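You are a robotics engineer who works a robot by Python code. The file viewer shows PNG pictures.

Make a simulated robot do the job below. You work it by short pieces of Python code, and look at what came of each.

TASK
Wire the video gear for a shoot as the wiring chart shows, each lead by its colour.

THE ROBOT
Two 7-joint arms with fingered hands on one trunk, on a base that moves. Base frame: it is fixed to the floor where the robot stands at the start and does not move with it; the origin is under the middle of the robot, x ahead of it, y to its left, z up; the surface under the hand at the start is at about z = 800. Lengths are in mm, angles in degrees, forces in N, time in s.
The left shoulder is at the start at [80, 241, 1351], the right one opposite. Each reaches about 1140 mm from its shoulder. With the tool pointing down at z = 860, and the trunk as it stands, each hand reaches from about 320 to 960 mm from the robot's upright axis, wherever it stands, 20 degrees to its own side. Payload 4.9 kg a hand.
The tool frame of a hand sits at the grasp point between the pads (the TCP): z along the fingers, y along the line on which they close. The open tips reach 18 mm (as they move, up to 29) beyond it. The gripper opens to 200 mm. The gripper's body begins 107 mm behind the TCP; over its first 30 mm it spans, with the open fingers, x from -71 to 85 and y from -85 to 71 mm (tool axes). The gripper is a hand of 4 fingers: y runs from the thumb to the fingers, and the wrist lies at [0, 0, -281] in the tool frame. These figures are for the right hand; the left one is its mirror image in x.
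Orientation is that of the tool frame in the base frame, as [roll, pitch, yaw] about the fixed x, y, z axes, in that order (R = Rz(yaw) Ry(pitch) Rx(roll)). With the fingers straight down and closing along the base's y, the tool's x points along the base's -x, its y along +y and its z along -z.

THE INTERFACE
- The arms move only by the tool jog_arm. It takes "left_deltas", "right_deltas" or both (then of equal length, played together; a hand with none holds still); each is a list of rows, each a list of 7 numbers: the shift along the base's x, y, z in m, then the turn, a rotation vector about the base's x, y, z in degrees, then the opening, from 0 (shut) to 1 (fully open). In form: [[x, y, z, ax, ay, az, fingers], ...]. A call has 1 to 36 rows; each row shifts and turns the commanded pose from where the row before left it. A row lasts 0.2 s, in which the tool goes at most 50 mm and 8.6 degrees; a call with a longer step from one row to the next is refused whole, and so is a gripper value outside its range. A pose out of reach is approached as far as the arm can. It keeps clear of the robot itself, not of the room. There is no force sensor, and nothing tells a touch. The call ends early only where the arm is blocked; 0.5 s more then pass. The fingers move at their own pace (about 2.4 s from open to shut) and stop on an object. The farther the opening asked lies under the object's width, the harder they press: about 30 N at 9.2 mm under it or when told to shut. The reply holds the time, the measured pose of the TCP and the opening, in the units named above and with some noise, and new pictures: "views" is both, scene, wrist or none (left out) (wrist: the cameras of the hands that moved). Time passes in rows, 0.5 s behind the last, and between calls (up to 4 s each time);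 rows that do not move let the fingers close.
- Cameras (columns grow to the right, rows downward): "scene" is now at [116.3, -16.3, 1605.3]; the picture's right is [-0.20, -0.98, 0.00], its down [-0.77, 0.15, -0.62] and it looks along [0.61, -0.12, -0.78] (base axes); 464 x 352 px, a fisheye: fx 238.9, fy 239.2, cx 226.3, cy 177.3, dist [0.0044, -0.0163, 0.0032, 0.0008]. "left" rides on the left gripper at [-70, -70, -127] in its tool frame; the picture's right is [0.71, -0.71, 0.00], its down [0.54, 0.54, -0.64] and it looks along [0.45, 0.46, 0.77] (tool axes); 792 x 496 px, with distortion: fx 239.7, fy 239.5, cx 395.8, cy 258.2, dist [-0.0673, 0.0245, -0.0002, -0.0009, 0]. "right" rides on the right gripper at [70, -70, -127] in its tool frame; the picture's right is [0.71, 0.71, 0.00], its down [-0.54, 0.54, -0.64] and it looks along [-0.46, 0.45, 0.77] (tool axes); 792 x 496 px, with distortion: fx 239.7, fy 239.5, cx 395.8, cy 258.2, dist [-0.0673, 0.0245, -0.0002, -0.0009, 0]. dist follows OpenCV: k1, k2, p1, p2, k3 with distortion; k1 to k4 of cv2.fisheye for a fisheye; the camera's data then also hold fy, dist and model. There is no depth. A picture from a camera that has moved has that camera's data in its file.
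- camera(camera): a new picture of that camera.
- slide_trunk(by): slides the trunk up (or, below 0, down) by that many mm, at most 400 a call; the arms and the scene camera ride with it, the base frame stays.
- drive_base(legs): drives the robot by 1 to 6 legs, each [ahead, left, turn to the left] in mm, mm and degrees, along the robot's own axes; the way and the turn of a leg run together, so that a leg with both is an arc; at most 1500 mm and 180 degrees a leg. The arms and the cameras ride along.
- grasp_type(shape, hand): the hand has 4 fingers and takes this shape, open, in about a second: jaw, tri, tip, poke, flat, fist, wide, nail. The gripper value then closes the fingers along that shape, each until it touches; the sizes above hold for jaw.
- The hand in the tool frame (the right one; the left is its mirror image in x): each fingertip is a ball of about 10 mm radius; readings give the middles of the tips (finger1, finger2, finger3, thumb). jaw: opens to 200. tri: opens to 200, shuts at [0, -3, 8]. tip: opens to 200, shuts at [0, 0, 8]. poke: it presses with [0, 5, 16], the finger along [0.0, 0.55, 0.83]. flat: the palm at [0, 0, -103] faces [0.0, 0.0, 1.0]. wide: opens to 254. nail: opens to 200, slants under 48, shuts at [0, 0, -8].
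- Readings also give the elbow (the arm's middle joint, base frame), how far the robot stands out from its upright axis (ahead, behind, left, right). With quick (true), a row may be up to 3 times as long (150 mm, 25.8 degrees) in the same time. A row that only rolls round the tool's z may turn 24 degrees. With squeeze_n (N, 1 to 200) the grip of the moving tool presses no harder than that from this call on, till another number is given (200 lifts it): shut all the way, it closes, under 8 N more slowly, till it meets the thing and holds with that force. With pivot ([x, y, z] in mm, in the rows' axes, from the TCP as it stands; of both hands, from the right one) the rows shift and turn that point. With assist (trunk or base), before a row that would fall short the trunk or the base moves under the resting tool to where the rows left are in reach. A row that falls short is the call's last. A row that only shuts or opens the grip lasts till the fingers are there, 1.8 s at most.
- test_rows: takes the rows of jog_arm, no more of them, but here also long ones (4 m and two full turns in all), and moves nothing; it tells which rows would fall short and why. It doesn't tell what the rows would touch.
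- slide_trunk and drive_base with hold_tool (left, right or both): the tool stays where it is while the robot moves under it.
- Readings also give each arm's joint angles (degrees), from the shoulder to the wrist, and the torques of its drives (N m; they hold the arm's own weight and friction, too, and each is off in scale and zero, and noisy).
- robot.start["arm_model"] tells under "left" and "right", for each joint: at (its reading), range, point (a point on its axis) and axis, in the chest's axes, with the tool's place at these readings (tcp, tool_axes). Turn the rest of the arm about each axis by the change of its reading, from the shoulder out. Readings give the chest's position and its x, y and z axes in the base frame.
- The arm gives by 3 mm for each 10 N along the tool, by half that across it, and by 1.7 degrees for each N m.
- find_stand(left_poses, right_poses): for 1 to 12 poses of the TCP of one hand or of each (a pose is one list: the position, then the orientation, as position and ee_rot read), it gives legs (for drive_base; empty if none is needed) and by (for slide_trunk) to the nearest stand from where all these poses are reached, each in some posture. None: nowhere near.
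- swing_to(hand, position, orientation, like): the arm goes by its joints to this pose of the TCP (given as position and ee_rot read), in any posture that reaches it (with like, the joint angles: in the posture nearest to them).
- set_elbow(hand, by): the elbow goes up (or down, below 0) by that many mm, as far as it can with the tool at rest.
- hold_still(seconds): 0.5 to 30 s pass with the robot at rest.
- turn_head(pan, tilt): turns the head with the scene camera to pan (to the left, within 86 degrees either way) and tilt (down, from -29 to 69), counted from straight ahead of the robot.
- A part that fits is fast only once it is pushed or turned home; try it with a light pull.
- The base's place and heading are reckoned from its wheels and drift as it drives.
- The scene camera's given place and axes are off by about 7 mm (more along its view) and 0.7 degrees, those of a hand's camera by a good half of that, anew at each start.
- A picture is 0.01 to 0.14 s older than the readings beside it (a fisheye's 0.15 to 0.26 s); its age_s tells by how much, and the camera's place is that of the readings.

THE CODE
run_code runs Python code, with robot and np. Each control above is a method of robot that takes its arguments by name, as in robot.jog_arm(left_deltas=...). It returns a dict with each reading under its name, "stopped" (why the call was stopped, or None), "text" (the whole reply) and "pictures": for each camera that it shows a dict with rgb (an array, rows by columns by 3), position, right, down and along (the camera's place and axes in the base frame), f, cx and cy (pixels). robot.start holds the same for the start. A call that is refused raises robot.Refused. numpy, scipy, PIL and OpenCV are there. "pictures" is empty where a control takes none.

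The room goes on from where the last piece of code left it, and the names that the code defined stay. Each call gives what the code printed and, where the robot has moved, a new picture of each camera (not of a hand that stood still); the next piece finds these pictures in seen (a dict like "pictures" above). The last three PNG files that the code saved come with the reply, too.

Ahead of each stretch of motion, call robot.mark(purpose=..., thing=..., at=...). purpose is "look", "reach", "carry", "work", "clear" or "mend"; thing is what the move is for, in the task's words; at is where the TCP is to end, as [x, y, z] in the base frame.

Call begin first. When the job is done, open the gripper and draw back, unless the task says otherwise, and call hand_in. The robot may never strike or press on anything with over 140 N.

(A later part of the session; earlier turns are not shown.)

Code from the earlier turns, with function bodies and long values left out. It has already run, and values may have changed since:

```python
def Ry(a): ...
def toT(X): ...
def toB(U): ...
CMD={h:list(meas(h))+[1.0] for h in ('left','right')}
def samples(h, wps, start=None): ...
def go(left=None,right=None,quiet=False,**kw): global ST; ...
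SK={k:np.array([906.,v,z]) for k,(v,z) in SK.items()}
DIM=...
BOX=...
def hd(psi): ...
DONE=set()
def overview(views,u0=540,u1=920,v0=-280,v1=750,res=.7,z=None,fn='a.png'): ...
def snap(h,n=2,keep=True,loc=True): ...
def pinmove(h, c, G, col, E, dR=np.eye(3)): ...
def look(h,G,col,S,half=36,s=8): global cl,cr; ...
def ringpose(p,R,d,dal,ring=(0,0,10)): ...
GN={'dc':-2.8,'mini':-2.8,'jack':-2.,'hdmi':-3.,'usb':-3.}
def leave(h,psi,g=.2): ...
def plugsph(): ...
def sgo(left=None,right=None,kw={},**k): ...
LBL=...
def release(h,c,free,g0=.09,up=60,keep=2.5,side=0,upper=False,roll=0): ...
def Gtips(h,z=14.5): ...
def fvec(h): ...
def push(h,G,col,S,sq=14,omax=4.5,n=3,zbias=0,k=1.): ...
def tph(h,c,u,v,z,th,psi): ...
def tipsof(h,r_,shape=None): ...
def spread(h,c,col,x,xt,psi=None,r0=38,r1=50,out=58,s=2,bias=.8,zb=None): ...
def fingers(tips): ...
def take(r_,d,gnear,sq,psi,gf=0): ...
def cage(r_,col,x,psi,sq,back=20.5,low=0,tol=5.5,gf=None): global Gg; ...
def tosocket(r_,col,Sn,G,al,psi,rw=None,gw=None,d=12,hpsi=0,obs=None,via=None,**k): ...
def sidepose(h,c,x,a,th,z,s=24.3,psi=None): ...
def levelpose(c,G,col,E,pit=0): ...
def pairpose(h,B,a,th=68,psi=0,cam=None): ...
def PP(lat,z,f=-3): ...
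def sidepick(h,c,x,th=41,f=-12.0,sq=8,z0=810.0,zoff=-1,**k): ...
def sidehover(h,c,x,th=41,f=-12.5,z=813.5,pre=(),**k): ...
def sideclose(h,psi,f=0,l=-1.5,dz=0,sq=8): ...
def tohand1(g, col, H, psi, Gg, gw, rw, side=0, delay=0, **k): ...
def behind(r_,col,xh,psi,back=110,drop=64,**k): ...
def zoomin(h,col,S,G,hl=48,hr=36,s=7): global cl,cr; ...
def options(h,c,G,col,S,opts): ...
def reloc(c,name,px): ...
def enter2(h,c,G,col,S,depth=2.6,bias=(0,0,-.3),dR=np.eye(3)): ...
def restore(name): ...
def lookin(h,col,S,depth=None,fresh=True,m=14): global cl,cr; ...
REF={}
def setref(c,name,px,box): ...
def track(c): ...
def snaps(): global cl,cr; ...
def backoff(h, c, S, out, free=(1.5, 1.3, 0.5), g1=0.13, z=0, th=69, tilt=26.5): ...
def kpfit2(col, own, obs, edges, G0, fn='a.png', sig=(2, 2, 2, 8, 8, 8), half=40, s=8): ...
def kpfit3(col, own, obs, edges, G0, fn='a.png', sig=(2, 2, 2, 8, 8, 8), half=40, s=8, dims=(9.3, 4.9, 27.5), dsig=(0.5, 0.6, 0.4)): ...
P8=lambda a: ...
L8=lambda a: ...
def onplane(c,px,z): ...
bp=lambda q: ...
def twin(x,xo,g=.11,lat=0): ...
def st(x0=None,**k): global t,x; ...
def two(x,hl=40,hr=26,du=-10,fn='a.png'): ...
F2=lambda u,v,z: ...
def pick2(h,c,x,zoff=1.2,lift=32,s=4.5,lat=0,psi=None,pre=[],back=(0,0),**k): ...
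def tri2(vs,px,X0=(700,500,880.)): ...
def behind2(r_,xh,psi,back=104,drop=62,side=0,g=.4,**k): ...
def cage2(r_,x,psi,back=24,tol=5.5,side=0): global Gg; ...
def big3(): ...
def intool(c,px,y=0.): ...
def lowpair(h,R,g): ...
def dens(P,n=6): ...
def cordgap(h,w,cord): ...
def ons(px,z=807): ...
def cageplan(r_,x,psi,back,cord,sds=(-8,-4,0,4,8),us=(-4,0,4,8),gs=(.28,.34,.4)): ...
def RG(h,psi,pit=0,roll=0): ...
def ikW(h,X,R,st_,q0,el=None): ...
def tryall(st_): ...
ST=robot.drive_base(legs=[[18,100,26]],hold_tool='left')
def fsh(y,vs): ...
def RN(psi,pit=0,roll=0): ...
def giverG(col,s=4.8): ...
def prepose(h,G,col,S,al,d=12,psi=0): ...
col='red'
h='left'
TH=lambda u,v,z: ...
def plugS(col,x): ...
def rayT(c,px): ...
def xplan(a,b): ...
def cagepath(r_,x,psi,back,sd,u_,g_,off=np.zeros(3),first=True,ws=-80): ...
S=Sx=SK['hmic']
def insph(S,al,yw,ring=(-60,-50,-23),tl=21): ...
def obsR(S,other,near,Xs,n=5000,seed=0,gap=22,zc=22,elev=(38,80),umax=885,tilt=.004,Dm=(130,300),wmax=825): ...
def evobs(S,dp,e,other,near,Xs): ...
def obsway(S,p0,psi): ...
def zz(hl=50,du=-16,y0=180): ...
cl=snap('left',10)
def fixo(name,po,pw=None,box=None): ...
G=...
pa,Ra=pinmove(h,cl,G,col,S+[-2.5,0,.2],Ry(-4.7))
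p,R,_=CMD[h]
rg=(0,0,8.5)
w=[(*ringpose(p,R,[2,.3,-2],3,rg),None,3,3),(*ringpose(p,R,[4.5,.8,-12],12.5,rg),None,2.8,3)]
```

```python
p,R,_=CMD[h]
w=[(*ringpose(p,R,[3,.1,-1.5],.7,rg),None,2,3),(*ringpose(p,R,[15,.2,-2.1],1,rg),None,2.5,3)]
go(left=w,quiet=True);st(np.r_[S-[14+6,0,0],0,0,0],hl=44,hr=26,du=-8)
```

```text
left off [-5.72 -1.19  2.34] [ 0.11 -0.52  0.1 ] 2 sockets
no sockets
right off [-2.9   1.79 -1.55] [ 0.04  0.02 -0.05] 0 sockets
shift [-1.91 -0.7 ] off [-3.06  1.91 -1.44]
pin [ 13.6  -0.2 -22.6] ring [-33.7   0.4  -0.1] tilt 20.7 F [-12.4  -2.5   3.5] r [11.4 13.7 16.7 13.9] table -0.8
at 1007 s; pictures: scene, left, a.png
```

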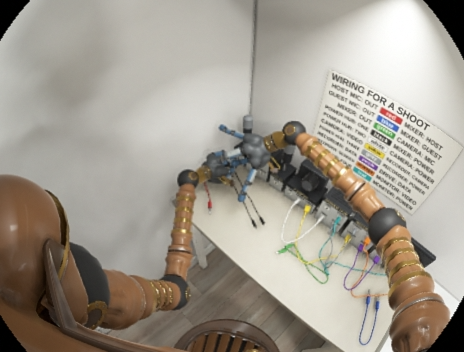

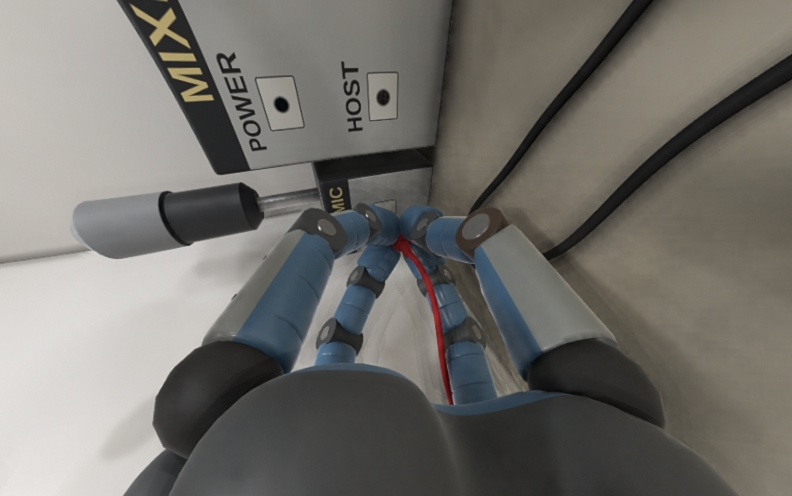

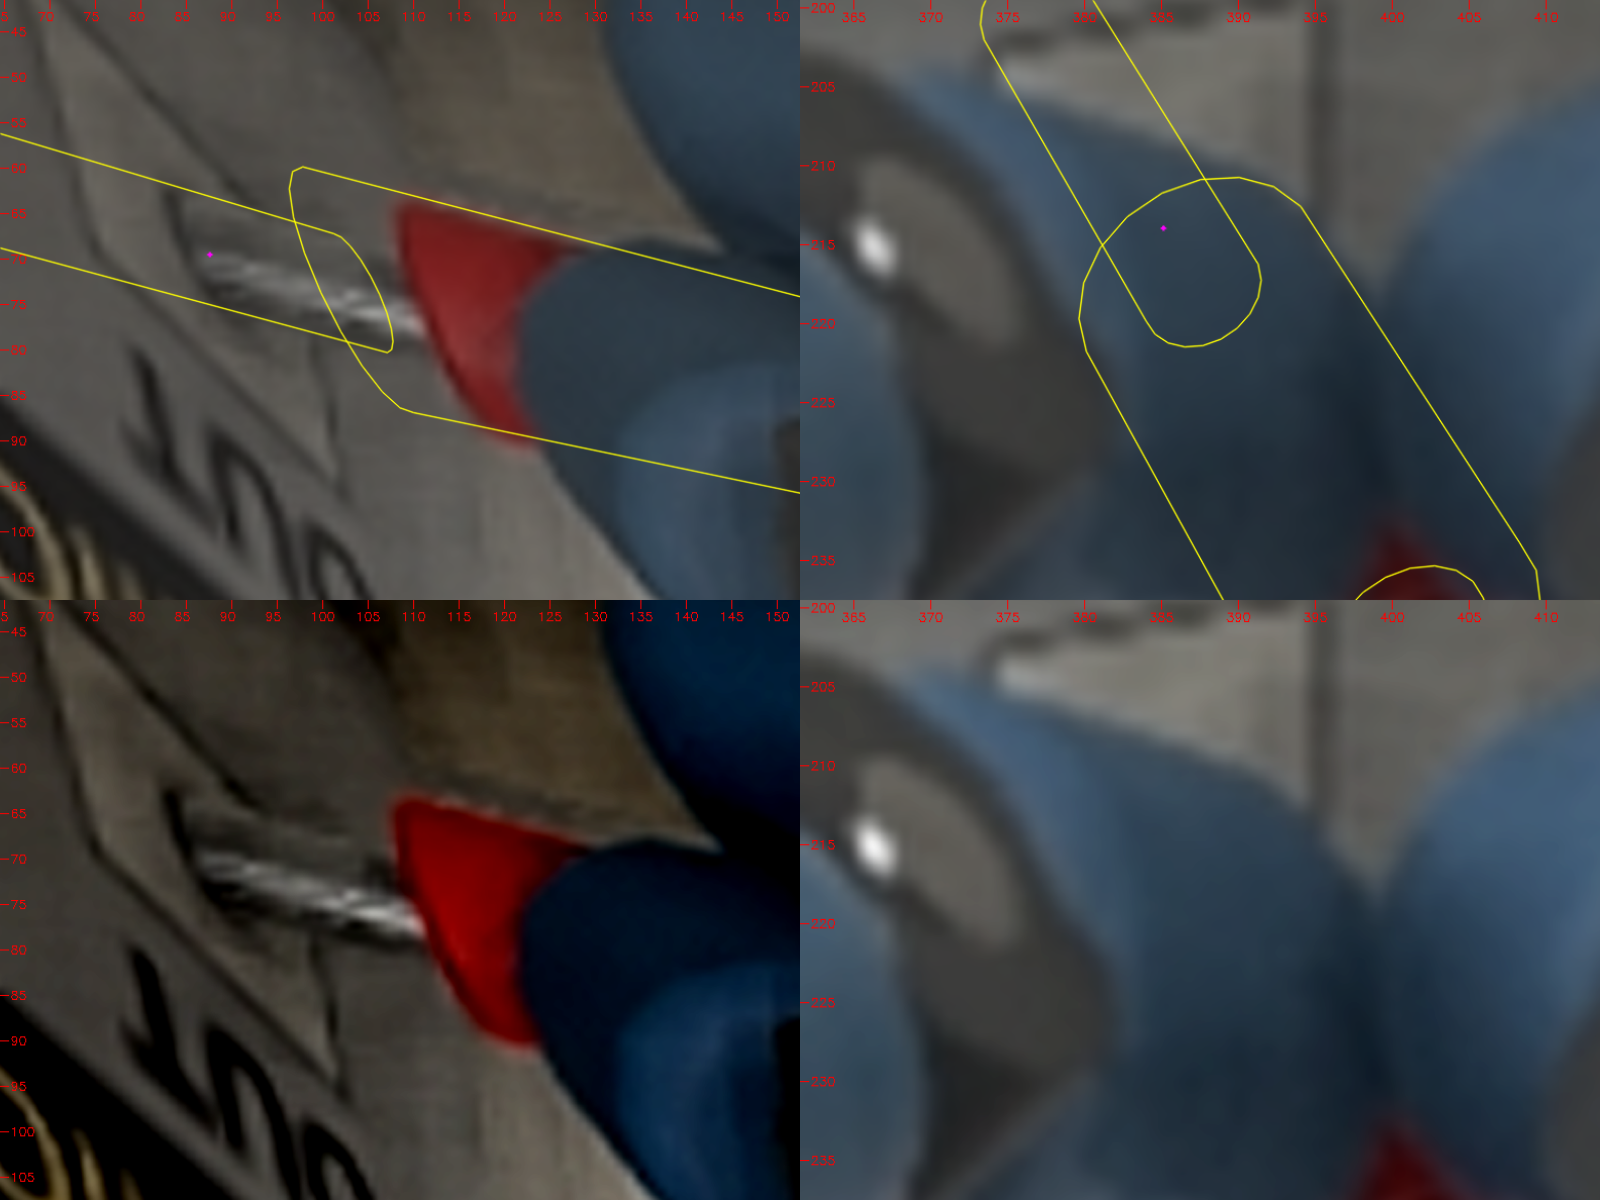

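```python
p,R,_=CMD[h]
w=[(*ringpose(p,R,[3,-.1,.2],1.3,rg),None,2,3),(*ringpose(p,R,[12.5,-.2,.2],1.3,rg),None,2.2,3)]
go(left=w,quiet=True);st(np.r_[S-[14,0,0],0,0,0],hl=40,hr=26,du=-8)
```

```text
left off [-7.48 -0.98  2.64] [-0.07 -0.42  0.19] 2 sockets
no sockets
right off [-4.19  1.54 -0.64] [ 0.15 -0.12 -0.04] 0 sockets
shift [-2.55 -1.34] off [-3.79  1.05 -1.22]
pin [ 23.8  -0.2 -23.2] ring [-23.2   0.7   0.4] tilt 22.2 F [-22.5  -6.    6.1] r [11.4 14.4 16.7 13.9] table 1.2
at 1008 s; pictures: scene, left, a.png
```

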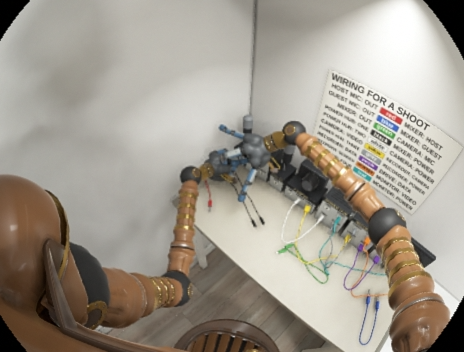

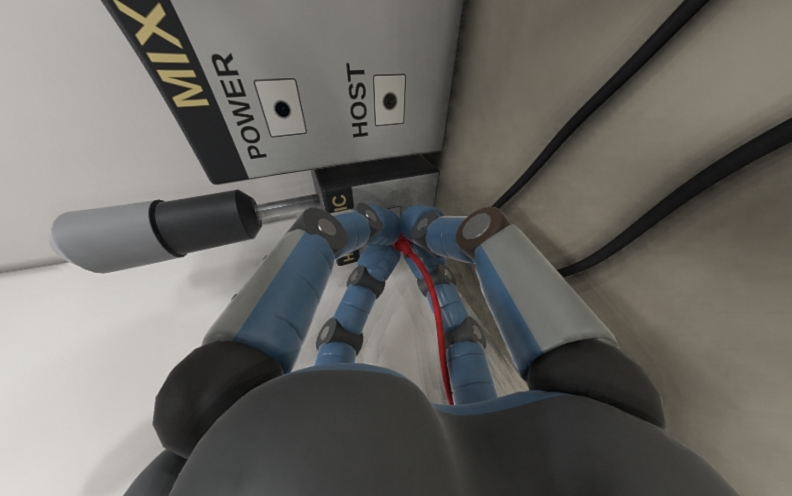

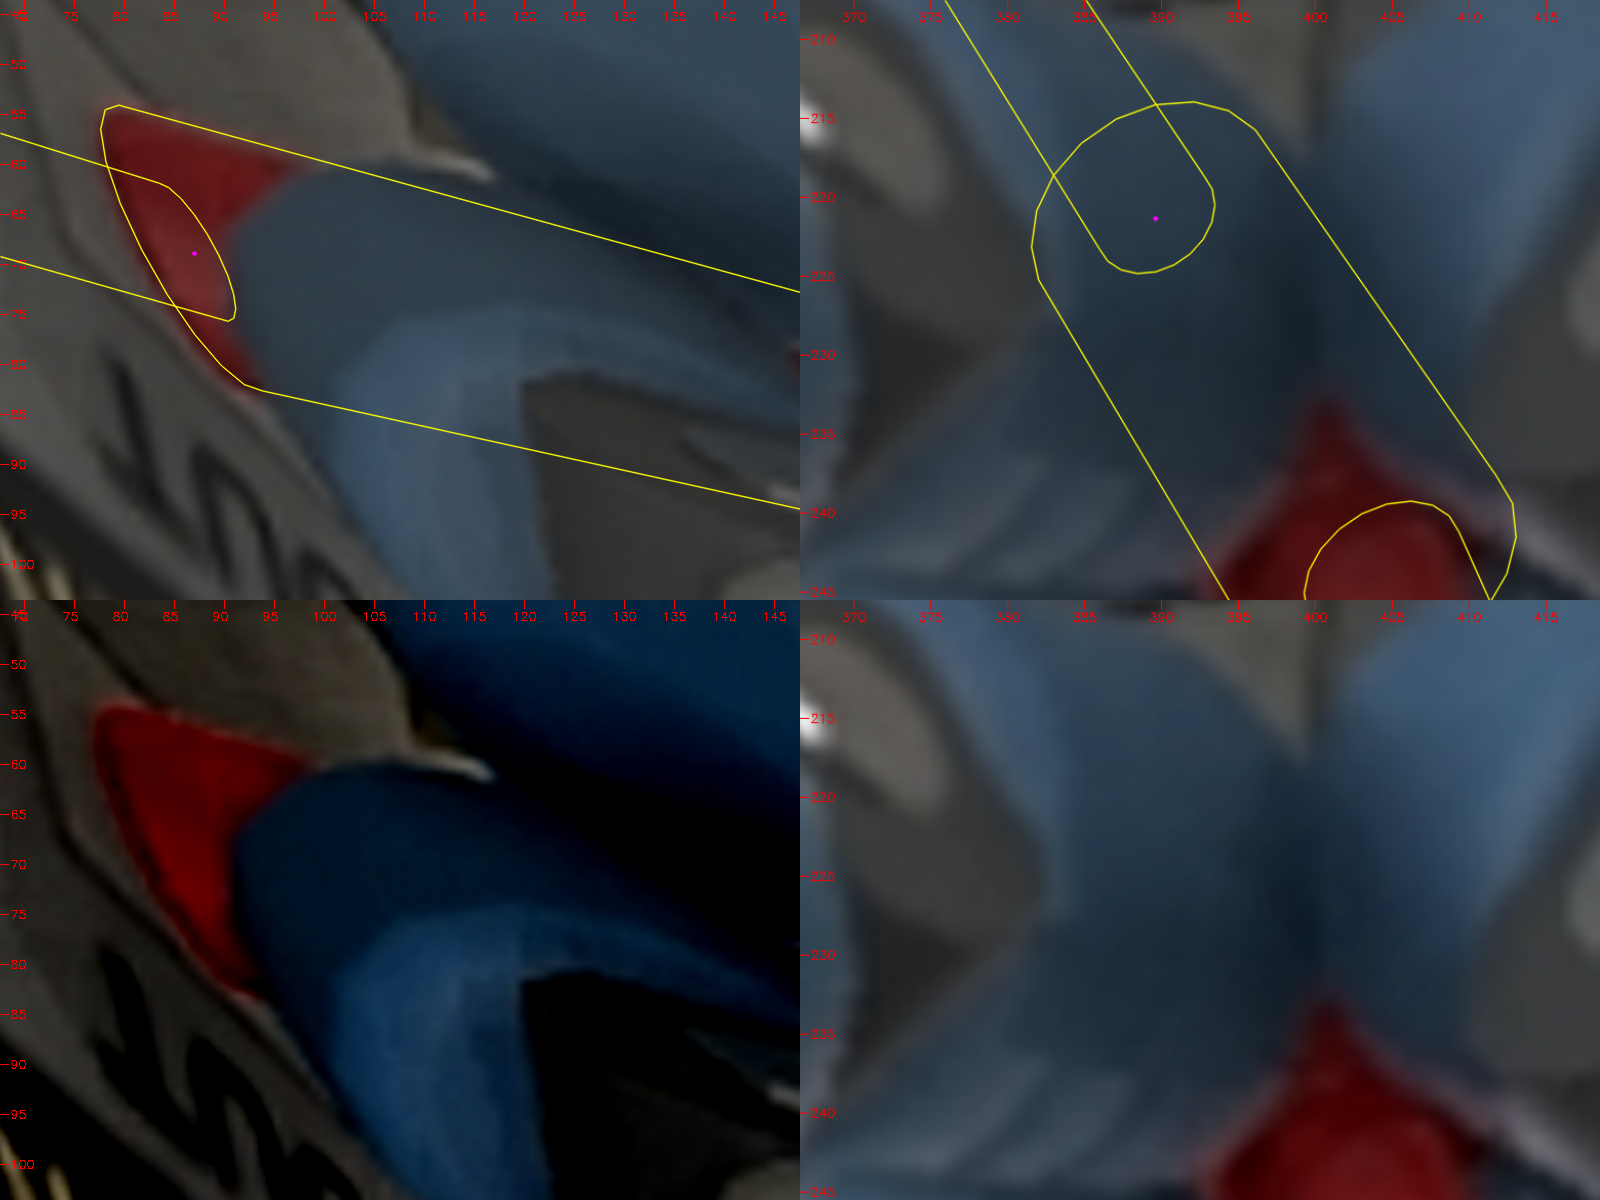

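```python
pr0=CMD['right'][0]
p,R,_=CMD[h];w=release(h,cl,(-.5,-.8,.3),g0=.095,keep=1.)[:5];p0,R0=w[2][0],w[2][1]
w=w+[(*ringpose(p0,R0,[-60,-6,6],8),.16,14,5),(*ringpose(p0,R0,[-110,-14,14],8),.18,18,5),(*ringpose(p0,R0,[-140,-24,50],6),.2,20,5)]
wr=[(pr0+[-4,-45,45],RG('right',57,25,42),None,16),((745,520,1100),RG('right',45,14,26),None,22),((720,500,1140),RG('right',20,5,10),None,22)]
robot.mark(purpose='clear',thing='red plug, seated',at=toB(w[-1][0]).tolist())
sgo(left=w,right=wr,table=-5,room=0,plugs=-3,hands=6,kw=dict(quiet=True));DONE.add('hmic');EXCL=set();REF.clear();cl=snap('left');cr=snap('right');cs=snap('scene');print(toT(ST['left_elbow']));big3()
```

```text
{'l:table': (1.3, 0, 48), 'l:wall': (2.6, 4, 30), 'l:hmic': (3.5, 1, 0), 'l:mixer': (16.9, 1, 5)} 15 rows
left off [ 1.63 -0.66  0.85] [-0.07  0.18 -0.31] 4 sockets
right off [-3.36  2.74 -0.53] [-0.01 -0.24  0.02] 3 sockets
[213.2  363.48 903.3 ]
at 1012 s; pictures: scene, right, left, a.png, b.png, c.png
```

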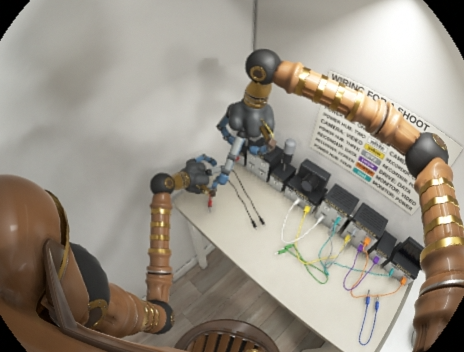

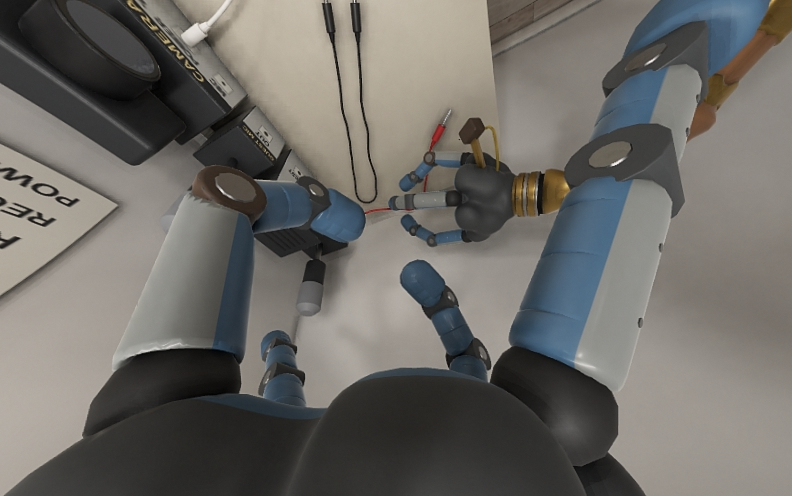

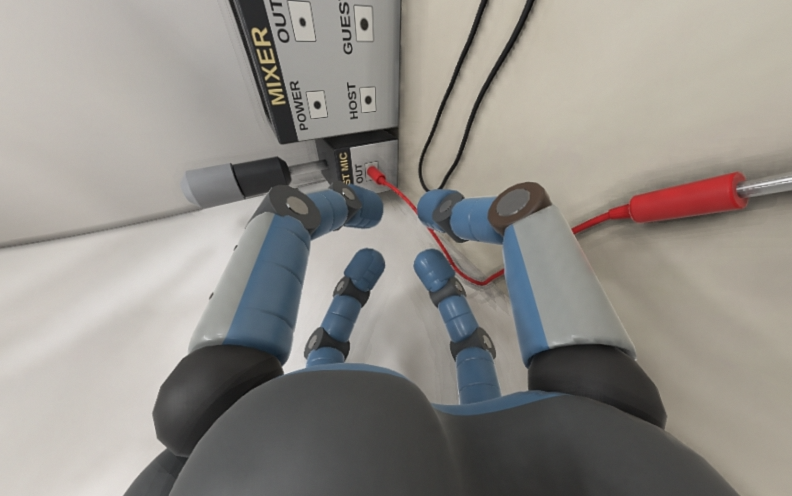

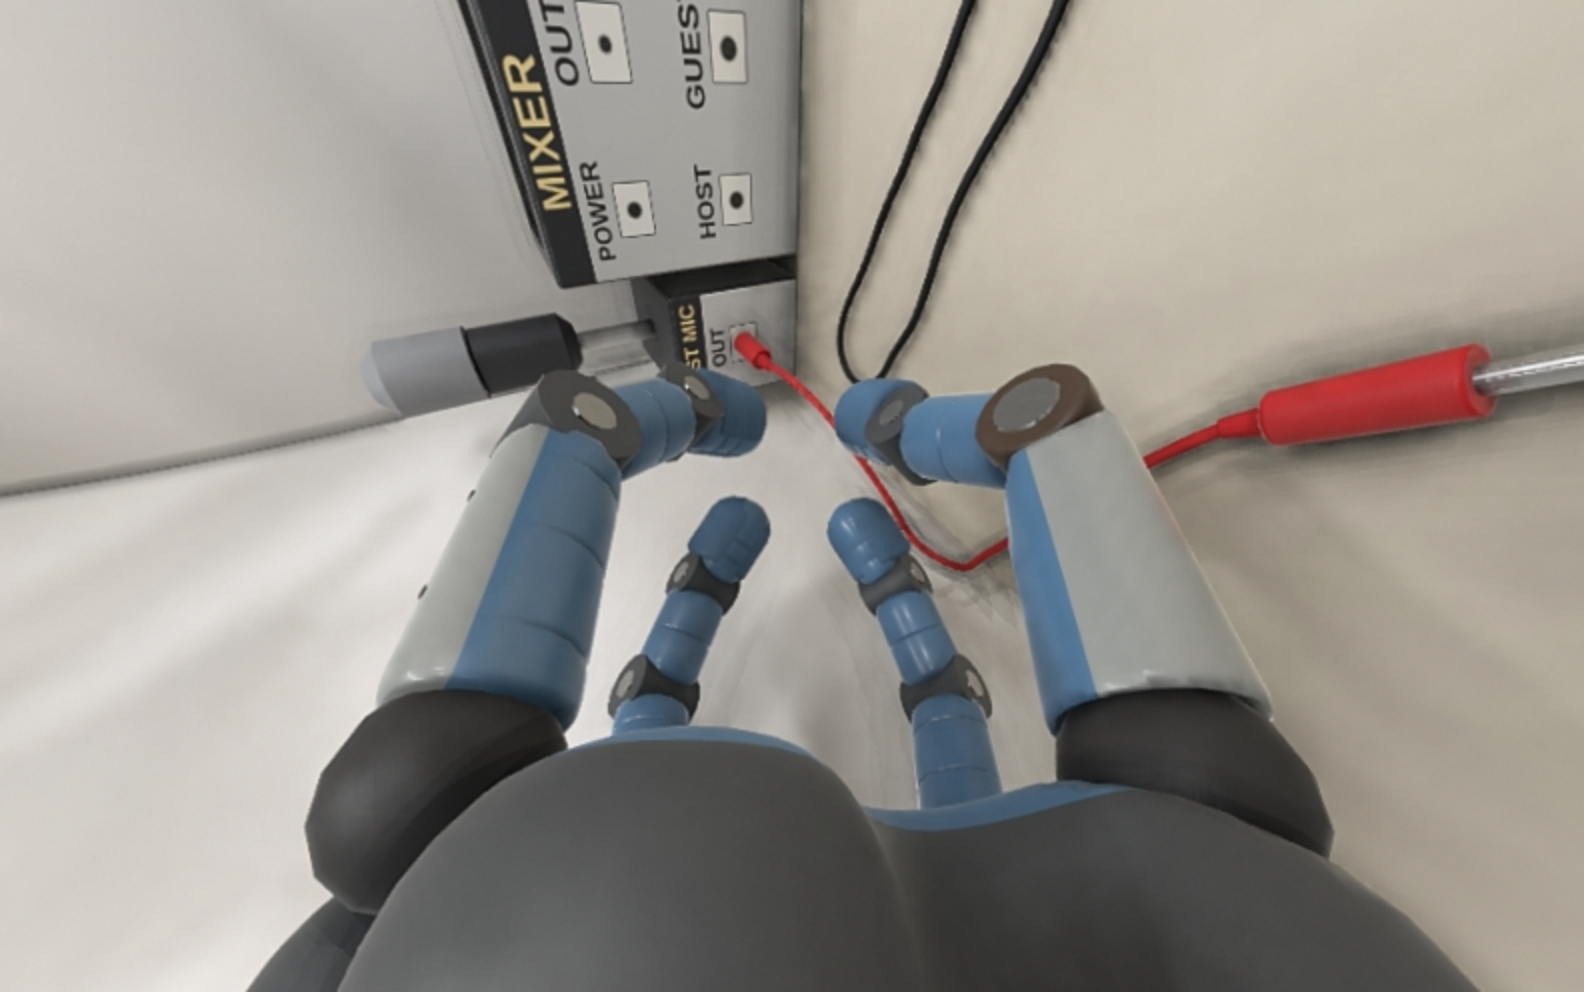

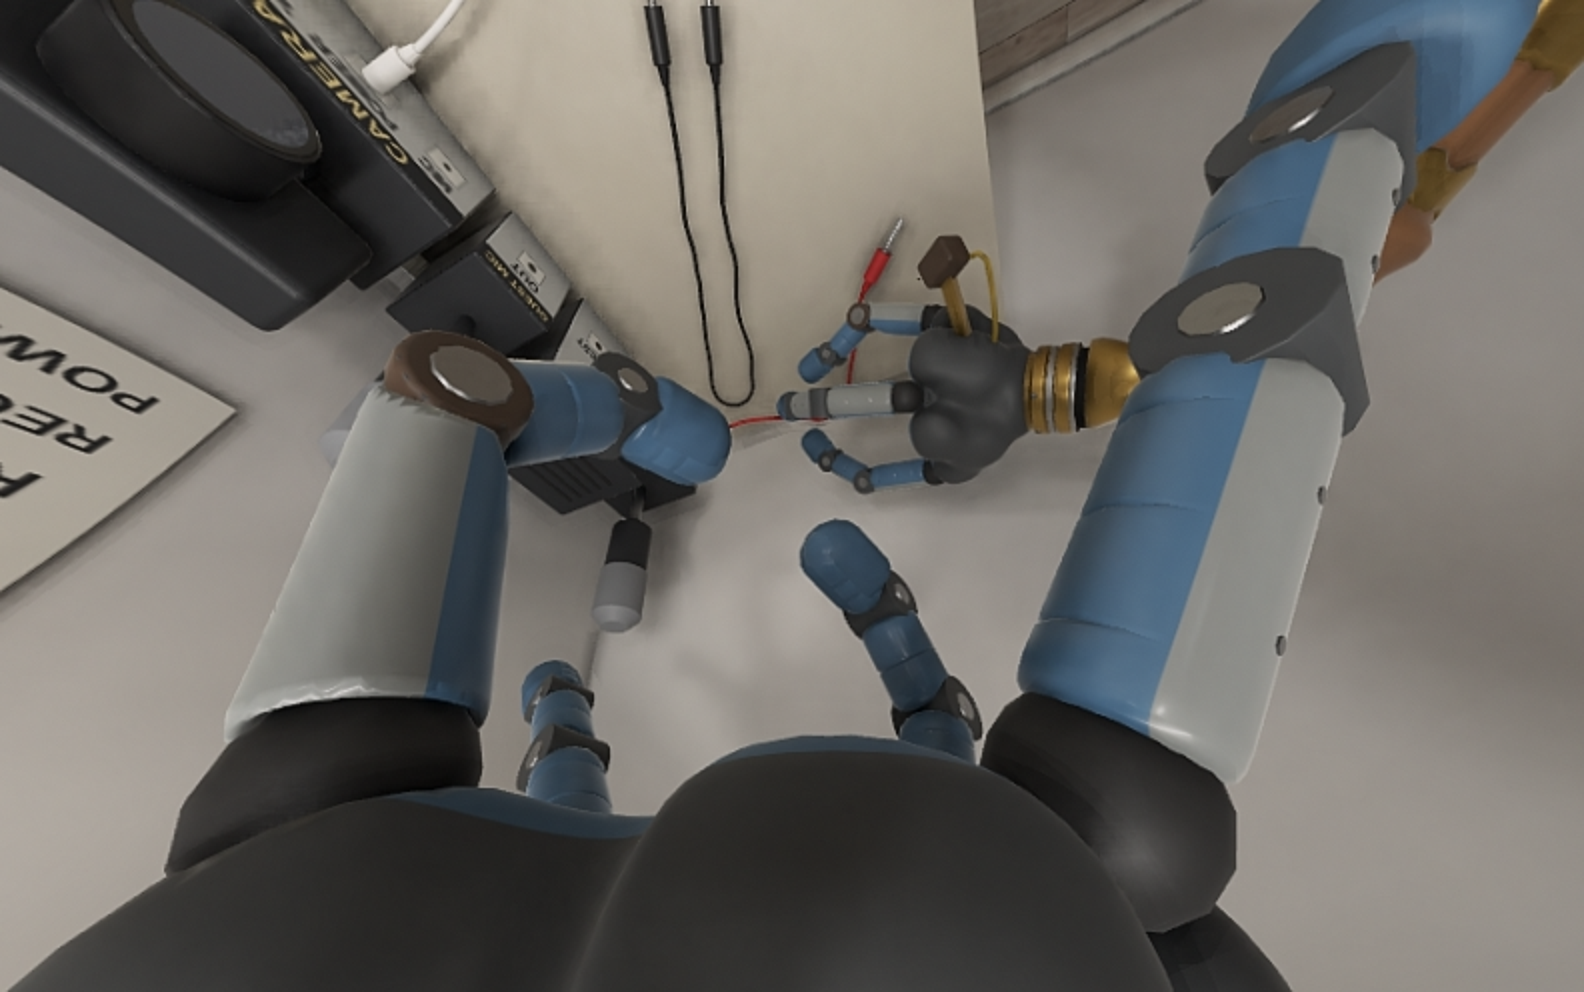

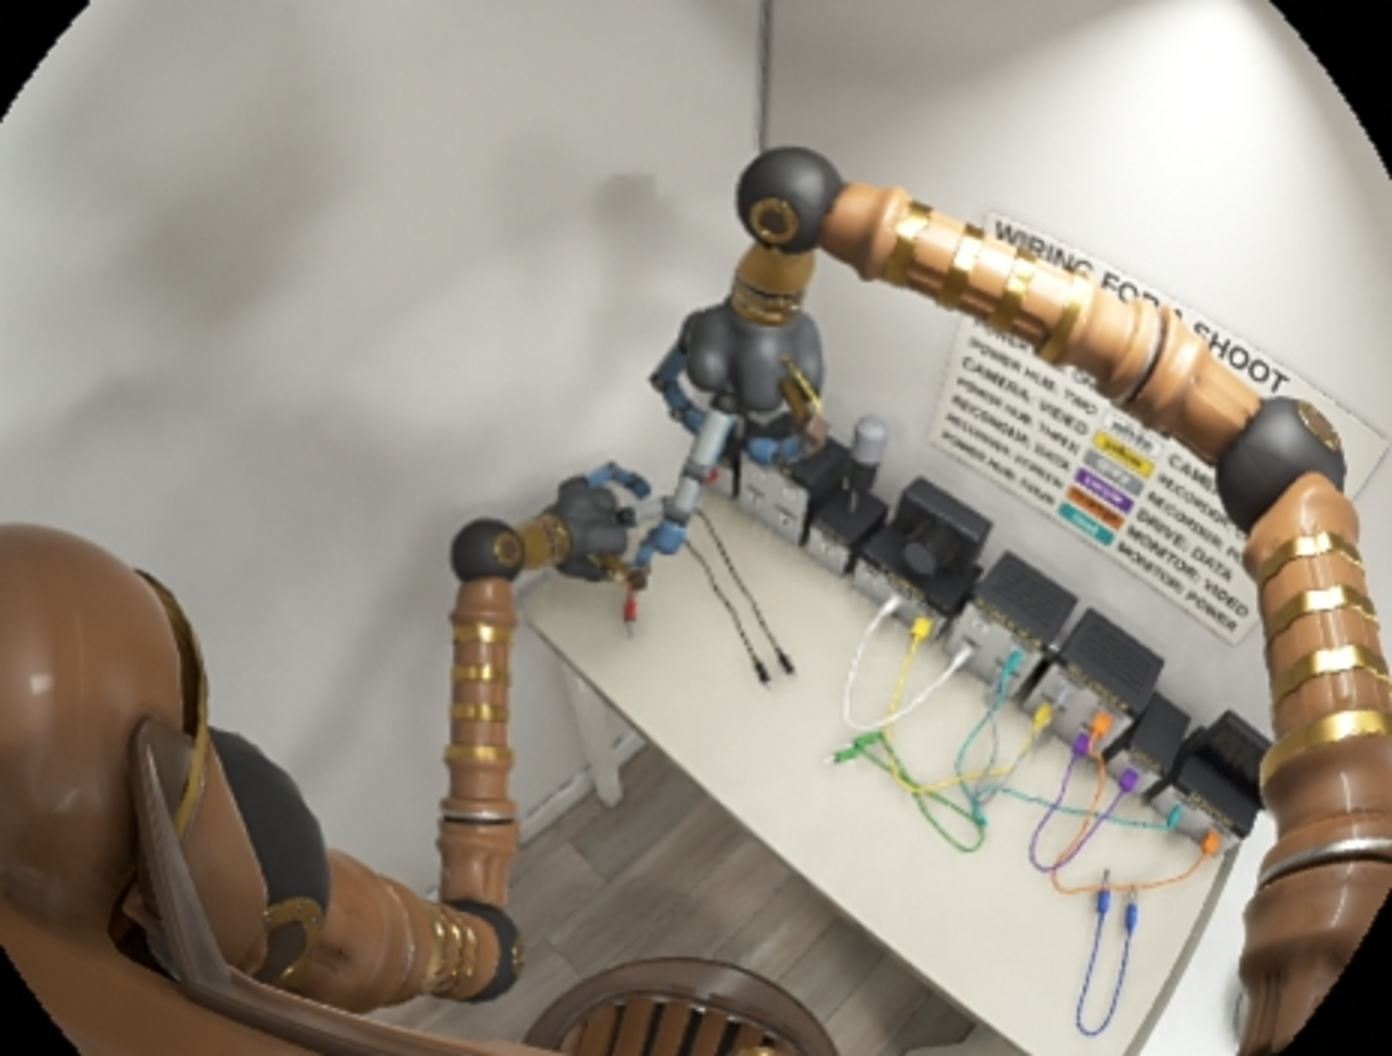

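```python
import linecache,inspect
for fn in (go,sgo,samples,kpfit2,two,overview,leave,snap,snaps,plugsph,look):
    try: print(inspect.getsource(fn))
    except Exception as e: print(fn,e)
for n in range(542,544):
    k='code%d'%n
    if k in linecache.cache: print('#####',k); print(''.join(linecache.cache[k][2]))
print({k:np.round(v,1).tolist() for k,v in SK.items()});print(BOX);print(DIM,GN)
print(CMD,ST['left_joint angles'],ST['right_joint angles'])
cl=snap('left');cr=snap('right');cs=snap('scene');big3()
```

```text
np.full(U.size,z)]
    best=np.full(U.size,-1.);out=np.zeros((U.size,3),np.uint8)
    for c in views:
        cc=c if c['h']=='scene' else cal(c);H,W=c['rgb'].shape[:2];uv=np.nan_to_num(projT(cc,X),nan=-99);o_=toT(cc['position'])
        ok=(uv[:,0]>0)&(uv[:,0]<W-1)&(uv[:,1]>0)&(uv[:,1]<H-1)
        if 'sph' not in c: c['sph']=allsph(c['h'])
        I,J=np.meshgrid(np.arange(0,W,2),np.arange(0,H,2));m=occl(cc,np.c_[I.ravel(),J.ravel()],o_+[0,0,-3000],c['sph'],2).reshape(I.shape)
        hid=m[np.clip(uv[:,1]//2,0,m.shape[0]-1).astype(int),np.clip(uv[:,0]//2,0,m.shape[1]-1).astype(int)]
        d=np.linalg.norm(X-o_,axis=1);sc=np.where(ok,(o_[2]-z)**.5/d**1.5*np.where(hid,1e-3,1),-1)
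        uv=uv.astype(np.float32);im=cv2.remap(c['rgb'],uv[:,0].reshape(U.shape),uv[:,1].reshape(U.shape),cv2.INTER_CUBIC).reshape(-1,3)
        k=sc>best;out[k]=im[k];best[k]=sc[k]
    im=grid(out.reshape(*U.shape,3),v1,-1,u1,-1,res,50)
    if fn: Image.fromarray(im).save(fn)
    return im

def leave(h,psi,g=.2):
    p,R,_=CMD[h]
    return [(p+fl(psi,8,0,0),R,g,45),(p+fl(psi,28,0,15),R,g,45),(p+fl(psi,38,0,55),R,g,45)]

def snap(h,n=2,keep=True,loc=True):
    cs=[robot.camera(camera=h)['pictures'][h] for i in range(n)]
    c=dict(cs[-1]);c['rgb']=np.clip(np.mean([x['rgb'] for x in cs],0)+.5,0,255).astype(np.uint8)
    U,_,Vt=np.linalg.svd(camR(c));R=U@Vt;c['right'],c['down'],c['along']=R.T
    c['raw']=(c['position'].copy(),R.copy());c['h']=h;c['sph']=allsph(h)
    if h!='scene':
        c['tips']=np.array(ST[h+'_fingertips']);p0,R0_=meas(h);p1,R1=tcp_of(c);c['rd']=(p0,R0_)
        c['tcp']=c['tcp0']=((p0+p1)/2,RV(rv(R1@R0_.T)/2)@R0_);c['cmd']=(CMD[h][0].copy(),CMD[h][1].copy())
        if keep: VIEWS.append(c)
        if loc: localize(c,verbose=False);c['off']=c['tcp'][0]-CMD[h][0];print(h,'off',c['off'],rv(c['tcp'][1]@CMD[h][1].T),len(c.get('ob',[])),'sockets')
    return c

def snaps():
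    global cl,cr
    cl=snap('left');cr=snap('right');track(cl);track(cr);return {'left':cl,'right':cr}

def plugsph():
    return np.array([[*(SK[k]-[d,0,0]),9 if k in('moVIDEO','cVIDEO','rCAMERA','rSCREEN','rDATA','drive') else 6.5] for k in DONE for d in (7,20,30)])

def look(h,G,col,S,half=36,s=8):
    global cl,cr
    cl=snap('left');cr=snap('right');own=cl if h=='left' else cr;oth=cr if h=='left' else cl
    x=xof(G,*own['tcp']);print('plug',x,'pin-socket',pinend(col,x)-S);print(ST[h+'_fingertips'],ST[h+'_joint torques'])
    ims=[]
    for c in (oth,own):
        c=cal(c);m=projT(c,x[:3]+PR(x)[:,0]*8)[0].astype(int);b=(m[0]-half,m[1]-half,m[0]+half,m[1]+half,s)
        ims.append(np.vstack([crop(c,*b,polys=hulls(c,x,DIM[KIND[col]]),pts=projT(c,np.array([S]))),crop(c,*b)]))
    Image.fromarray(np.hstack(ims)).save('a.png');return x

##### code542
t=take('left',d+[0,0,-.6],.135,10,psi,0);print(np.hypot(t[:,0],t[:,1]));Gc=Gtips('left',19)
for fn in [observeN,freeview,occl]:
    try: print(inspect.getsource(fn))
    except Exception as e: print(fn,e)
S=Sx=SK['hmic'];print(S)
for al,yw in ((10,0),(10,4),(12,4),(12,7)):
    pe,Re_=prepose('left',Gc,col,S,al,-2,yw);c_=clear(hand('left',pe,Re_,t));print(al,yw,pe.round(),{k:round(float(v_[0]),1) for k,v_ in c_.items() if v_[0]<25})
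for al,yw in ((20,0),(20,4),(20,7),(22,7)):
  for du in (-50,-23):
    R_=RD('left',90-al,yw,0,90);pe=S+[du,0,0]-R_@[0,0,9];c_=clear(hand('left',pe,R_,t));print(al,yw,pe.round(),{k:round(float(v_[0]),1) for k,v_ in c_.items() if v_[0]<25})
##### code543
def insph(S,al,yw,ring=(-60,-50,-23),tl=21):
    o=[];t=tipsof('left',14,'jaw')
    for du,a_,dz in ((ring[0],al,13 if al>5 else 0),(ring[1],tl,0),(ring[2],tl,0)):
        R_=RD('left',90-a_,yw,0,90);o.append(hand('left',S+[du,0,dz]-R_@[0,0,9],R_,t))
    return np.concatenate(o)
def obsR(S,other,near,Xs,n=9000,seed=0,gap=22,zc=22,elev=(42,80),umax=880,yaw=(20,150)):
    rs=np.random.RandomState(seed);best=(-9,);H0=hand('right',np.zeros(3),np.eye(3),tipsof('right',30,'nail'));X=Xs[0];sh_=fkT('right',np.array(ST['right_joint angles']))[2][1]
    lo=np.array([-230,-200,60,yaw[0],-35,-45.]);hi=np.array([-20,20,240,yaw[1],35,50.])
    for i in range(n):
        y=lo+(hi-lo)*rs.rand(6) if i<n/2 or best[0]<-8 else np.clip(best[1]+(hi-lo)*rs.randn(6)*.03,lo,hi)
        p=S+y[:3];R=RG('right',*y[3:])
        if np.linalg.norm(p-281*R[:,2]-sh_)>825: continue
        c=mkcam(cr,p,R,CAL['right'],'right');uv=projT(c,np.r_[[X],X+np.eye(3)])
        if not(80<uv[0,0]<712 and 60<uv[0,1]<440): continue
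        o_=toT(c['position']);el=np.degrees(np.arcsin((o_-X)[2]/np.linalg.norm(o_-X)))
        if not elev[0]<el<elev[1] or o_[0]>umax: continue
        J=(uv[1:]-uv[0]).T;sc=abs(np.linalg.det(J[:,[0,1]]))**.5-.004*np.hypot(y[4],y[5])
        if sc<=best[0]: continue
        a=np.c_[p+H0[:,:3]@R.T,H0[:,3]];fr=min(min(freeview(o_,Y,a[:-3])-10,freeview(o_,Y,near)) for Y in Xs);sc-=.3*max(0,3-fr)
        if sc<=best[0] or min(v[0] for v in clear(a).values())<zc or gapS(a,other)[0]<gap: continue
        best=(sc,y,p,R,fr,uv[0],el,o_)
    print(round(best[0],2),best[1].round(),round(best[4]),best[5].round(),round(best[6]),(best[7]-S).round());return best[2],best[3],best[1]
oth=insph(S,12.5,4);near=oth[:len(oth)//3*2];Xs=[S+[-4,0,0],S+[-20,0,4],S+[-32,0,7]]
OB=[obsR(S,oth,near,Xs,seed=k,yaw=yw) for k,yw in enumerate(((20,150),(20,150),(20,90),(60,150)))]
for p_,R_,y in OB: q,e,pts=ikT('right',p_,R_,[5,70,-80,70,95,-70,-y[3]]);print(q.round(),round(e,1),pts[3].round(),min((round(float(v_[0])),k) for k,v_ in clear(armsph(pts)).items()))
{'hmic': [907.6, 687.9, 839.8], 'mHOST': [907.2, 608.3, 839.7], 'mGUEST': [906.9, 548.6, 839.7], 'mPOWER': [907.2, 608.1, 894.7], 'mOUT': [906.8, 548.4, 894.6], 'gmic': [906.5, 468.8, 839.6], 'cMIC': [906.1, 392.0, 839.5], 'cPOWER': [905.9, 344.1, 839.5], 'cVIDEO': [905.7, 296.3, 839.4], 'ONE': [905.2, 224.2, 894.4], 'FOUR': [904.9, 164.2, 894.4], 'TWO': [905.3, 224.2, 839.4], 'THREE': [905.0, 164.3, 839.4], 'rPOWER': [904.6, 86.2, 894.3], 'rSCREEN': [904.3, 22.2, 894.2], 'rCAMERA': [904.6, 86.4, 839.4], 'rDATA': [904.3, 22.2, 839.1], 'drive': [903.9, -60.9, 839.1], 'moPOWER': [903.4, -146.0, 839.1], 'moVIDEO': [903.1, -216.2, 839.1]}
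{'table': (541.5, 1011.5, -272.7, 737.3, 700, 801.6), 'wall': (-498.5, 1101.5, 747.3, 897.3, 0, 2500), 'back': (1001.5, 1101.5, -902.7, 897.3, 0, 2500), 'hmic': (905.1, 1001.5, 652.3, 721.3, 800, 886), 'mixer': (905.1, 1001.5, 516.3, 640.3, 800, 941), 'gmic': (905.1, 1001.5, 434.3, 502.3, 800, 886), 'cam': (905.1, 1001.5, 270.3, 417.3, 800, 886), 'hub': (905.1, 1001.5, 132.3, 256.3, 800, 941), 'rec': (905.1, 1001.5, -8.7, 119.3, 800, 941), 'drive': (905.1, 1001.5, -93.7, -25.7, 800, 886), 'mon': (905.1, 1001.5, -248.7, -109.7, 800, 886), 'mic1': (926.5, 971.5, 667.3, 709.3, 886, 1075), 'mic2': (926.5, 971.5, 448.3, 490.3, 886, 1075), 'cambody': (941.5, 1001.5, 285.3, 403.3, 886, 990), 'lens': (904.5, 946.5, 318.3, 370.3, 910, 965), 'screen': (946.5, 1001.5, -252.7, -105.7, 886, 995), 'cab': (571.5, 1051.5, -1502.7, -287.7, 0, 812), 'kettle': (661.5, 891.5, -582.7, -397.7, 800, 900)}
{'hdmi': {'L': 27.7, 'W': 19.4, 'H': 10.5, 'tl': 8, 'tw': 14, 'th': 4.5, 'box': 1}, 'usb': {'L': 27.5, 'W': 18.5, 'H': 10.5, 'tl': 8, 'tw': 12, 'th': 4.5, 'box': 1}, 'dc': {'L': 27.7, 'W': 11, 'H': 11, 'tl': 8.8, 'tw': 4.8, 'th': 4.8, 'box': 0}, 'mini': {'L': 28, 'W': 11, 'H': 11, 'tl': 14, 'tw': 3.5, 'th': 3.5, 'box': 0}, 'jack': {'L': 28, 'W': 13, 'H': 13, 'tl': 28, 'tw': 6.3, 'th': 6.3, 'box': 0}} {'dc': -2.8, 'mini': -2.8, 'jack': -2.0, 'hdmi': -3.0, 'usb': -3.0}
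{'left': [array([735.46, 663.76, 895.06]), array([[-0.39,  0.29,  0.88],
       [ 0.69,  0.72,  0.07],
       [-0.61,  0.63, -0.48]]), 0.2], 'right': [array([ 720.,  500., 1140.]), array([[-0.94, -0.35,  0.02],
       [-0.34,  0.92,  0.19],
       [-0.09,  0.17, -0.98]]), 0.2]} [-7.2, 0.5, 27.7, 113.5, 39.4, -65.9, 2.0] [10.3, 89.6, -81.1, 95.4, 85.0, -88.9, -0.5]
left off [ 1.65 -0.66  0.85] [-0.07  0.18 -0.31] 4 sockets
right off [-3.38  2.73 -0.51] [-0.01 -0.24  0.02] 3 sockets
at 1012 s; pictures: a.png, b.png, c.png
```

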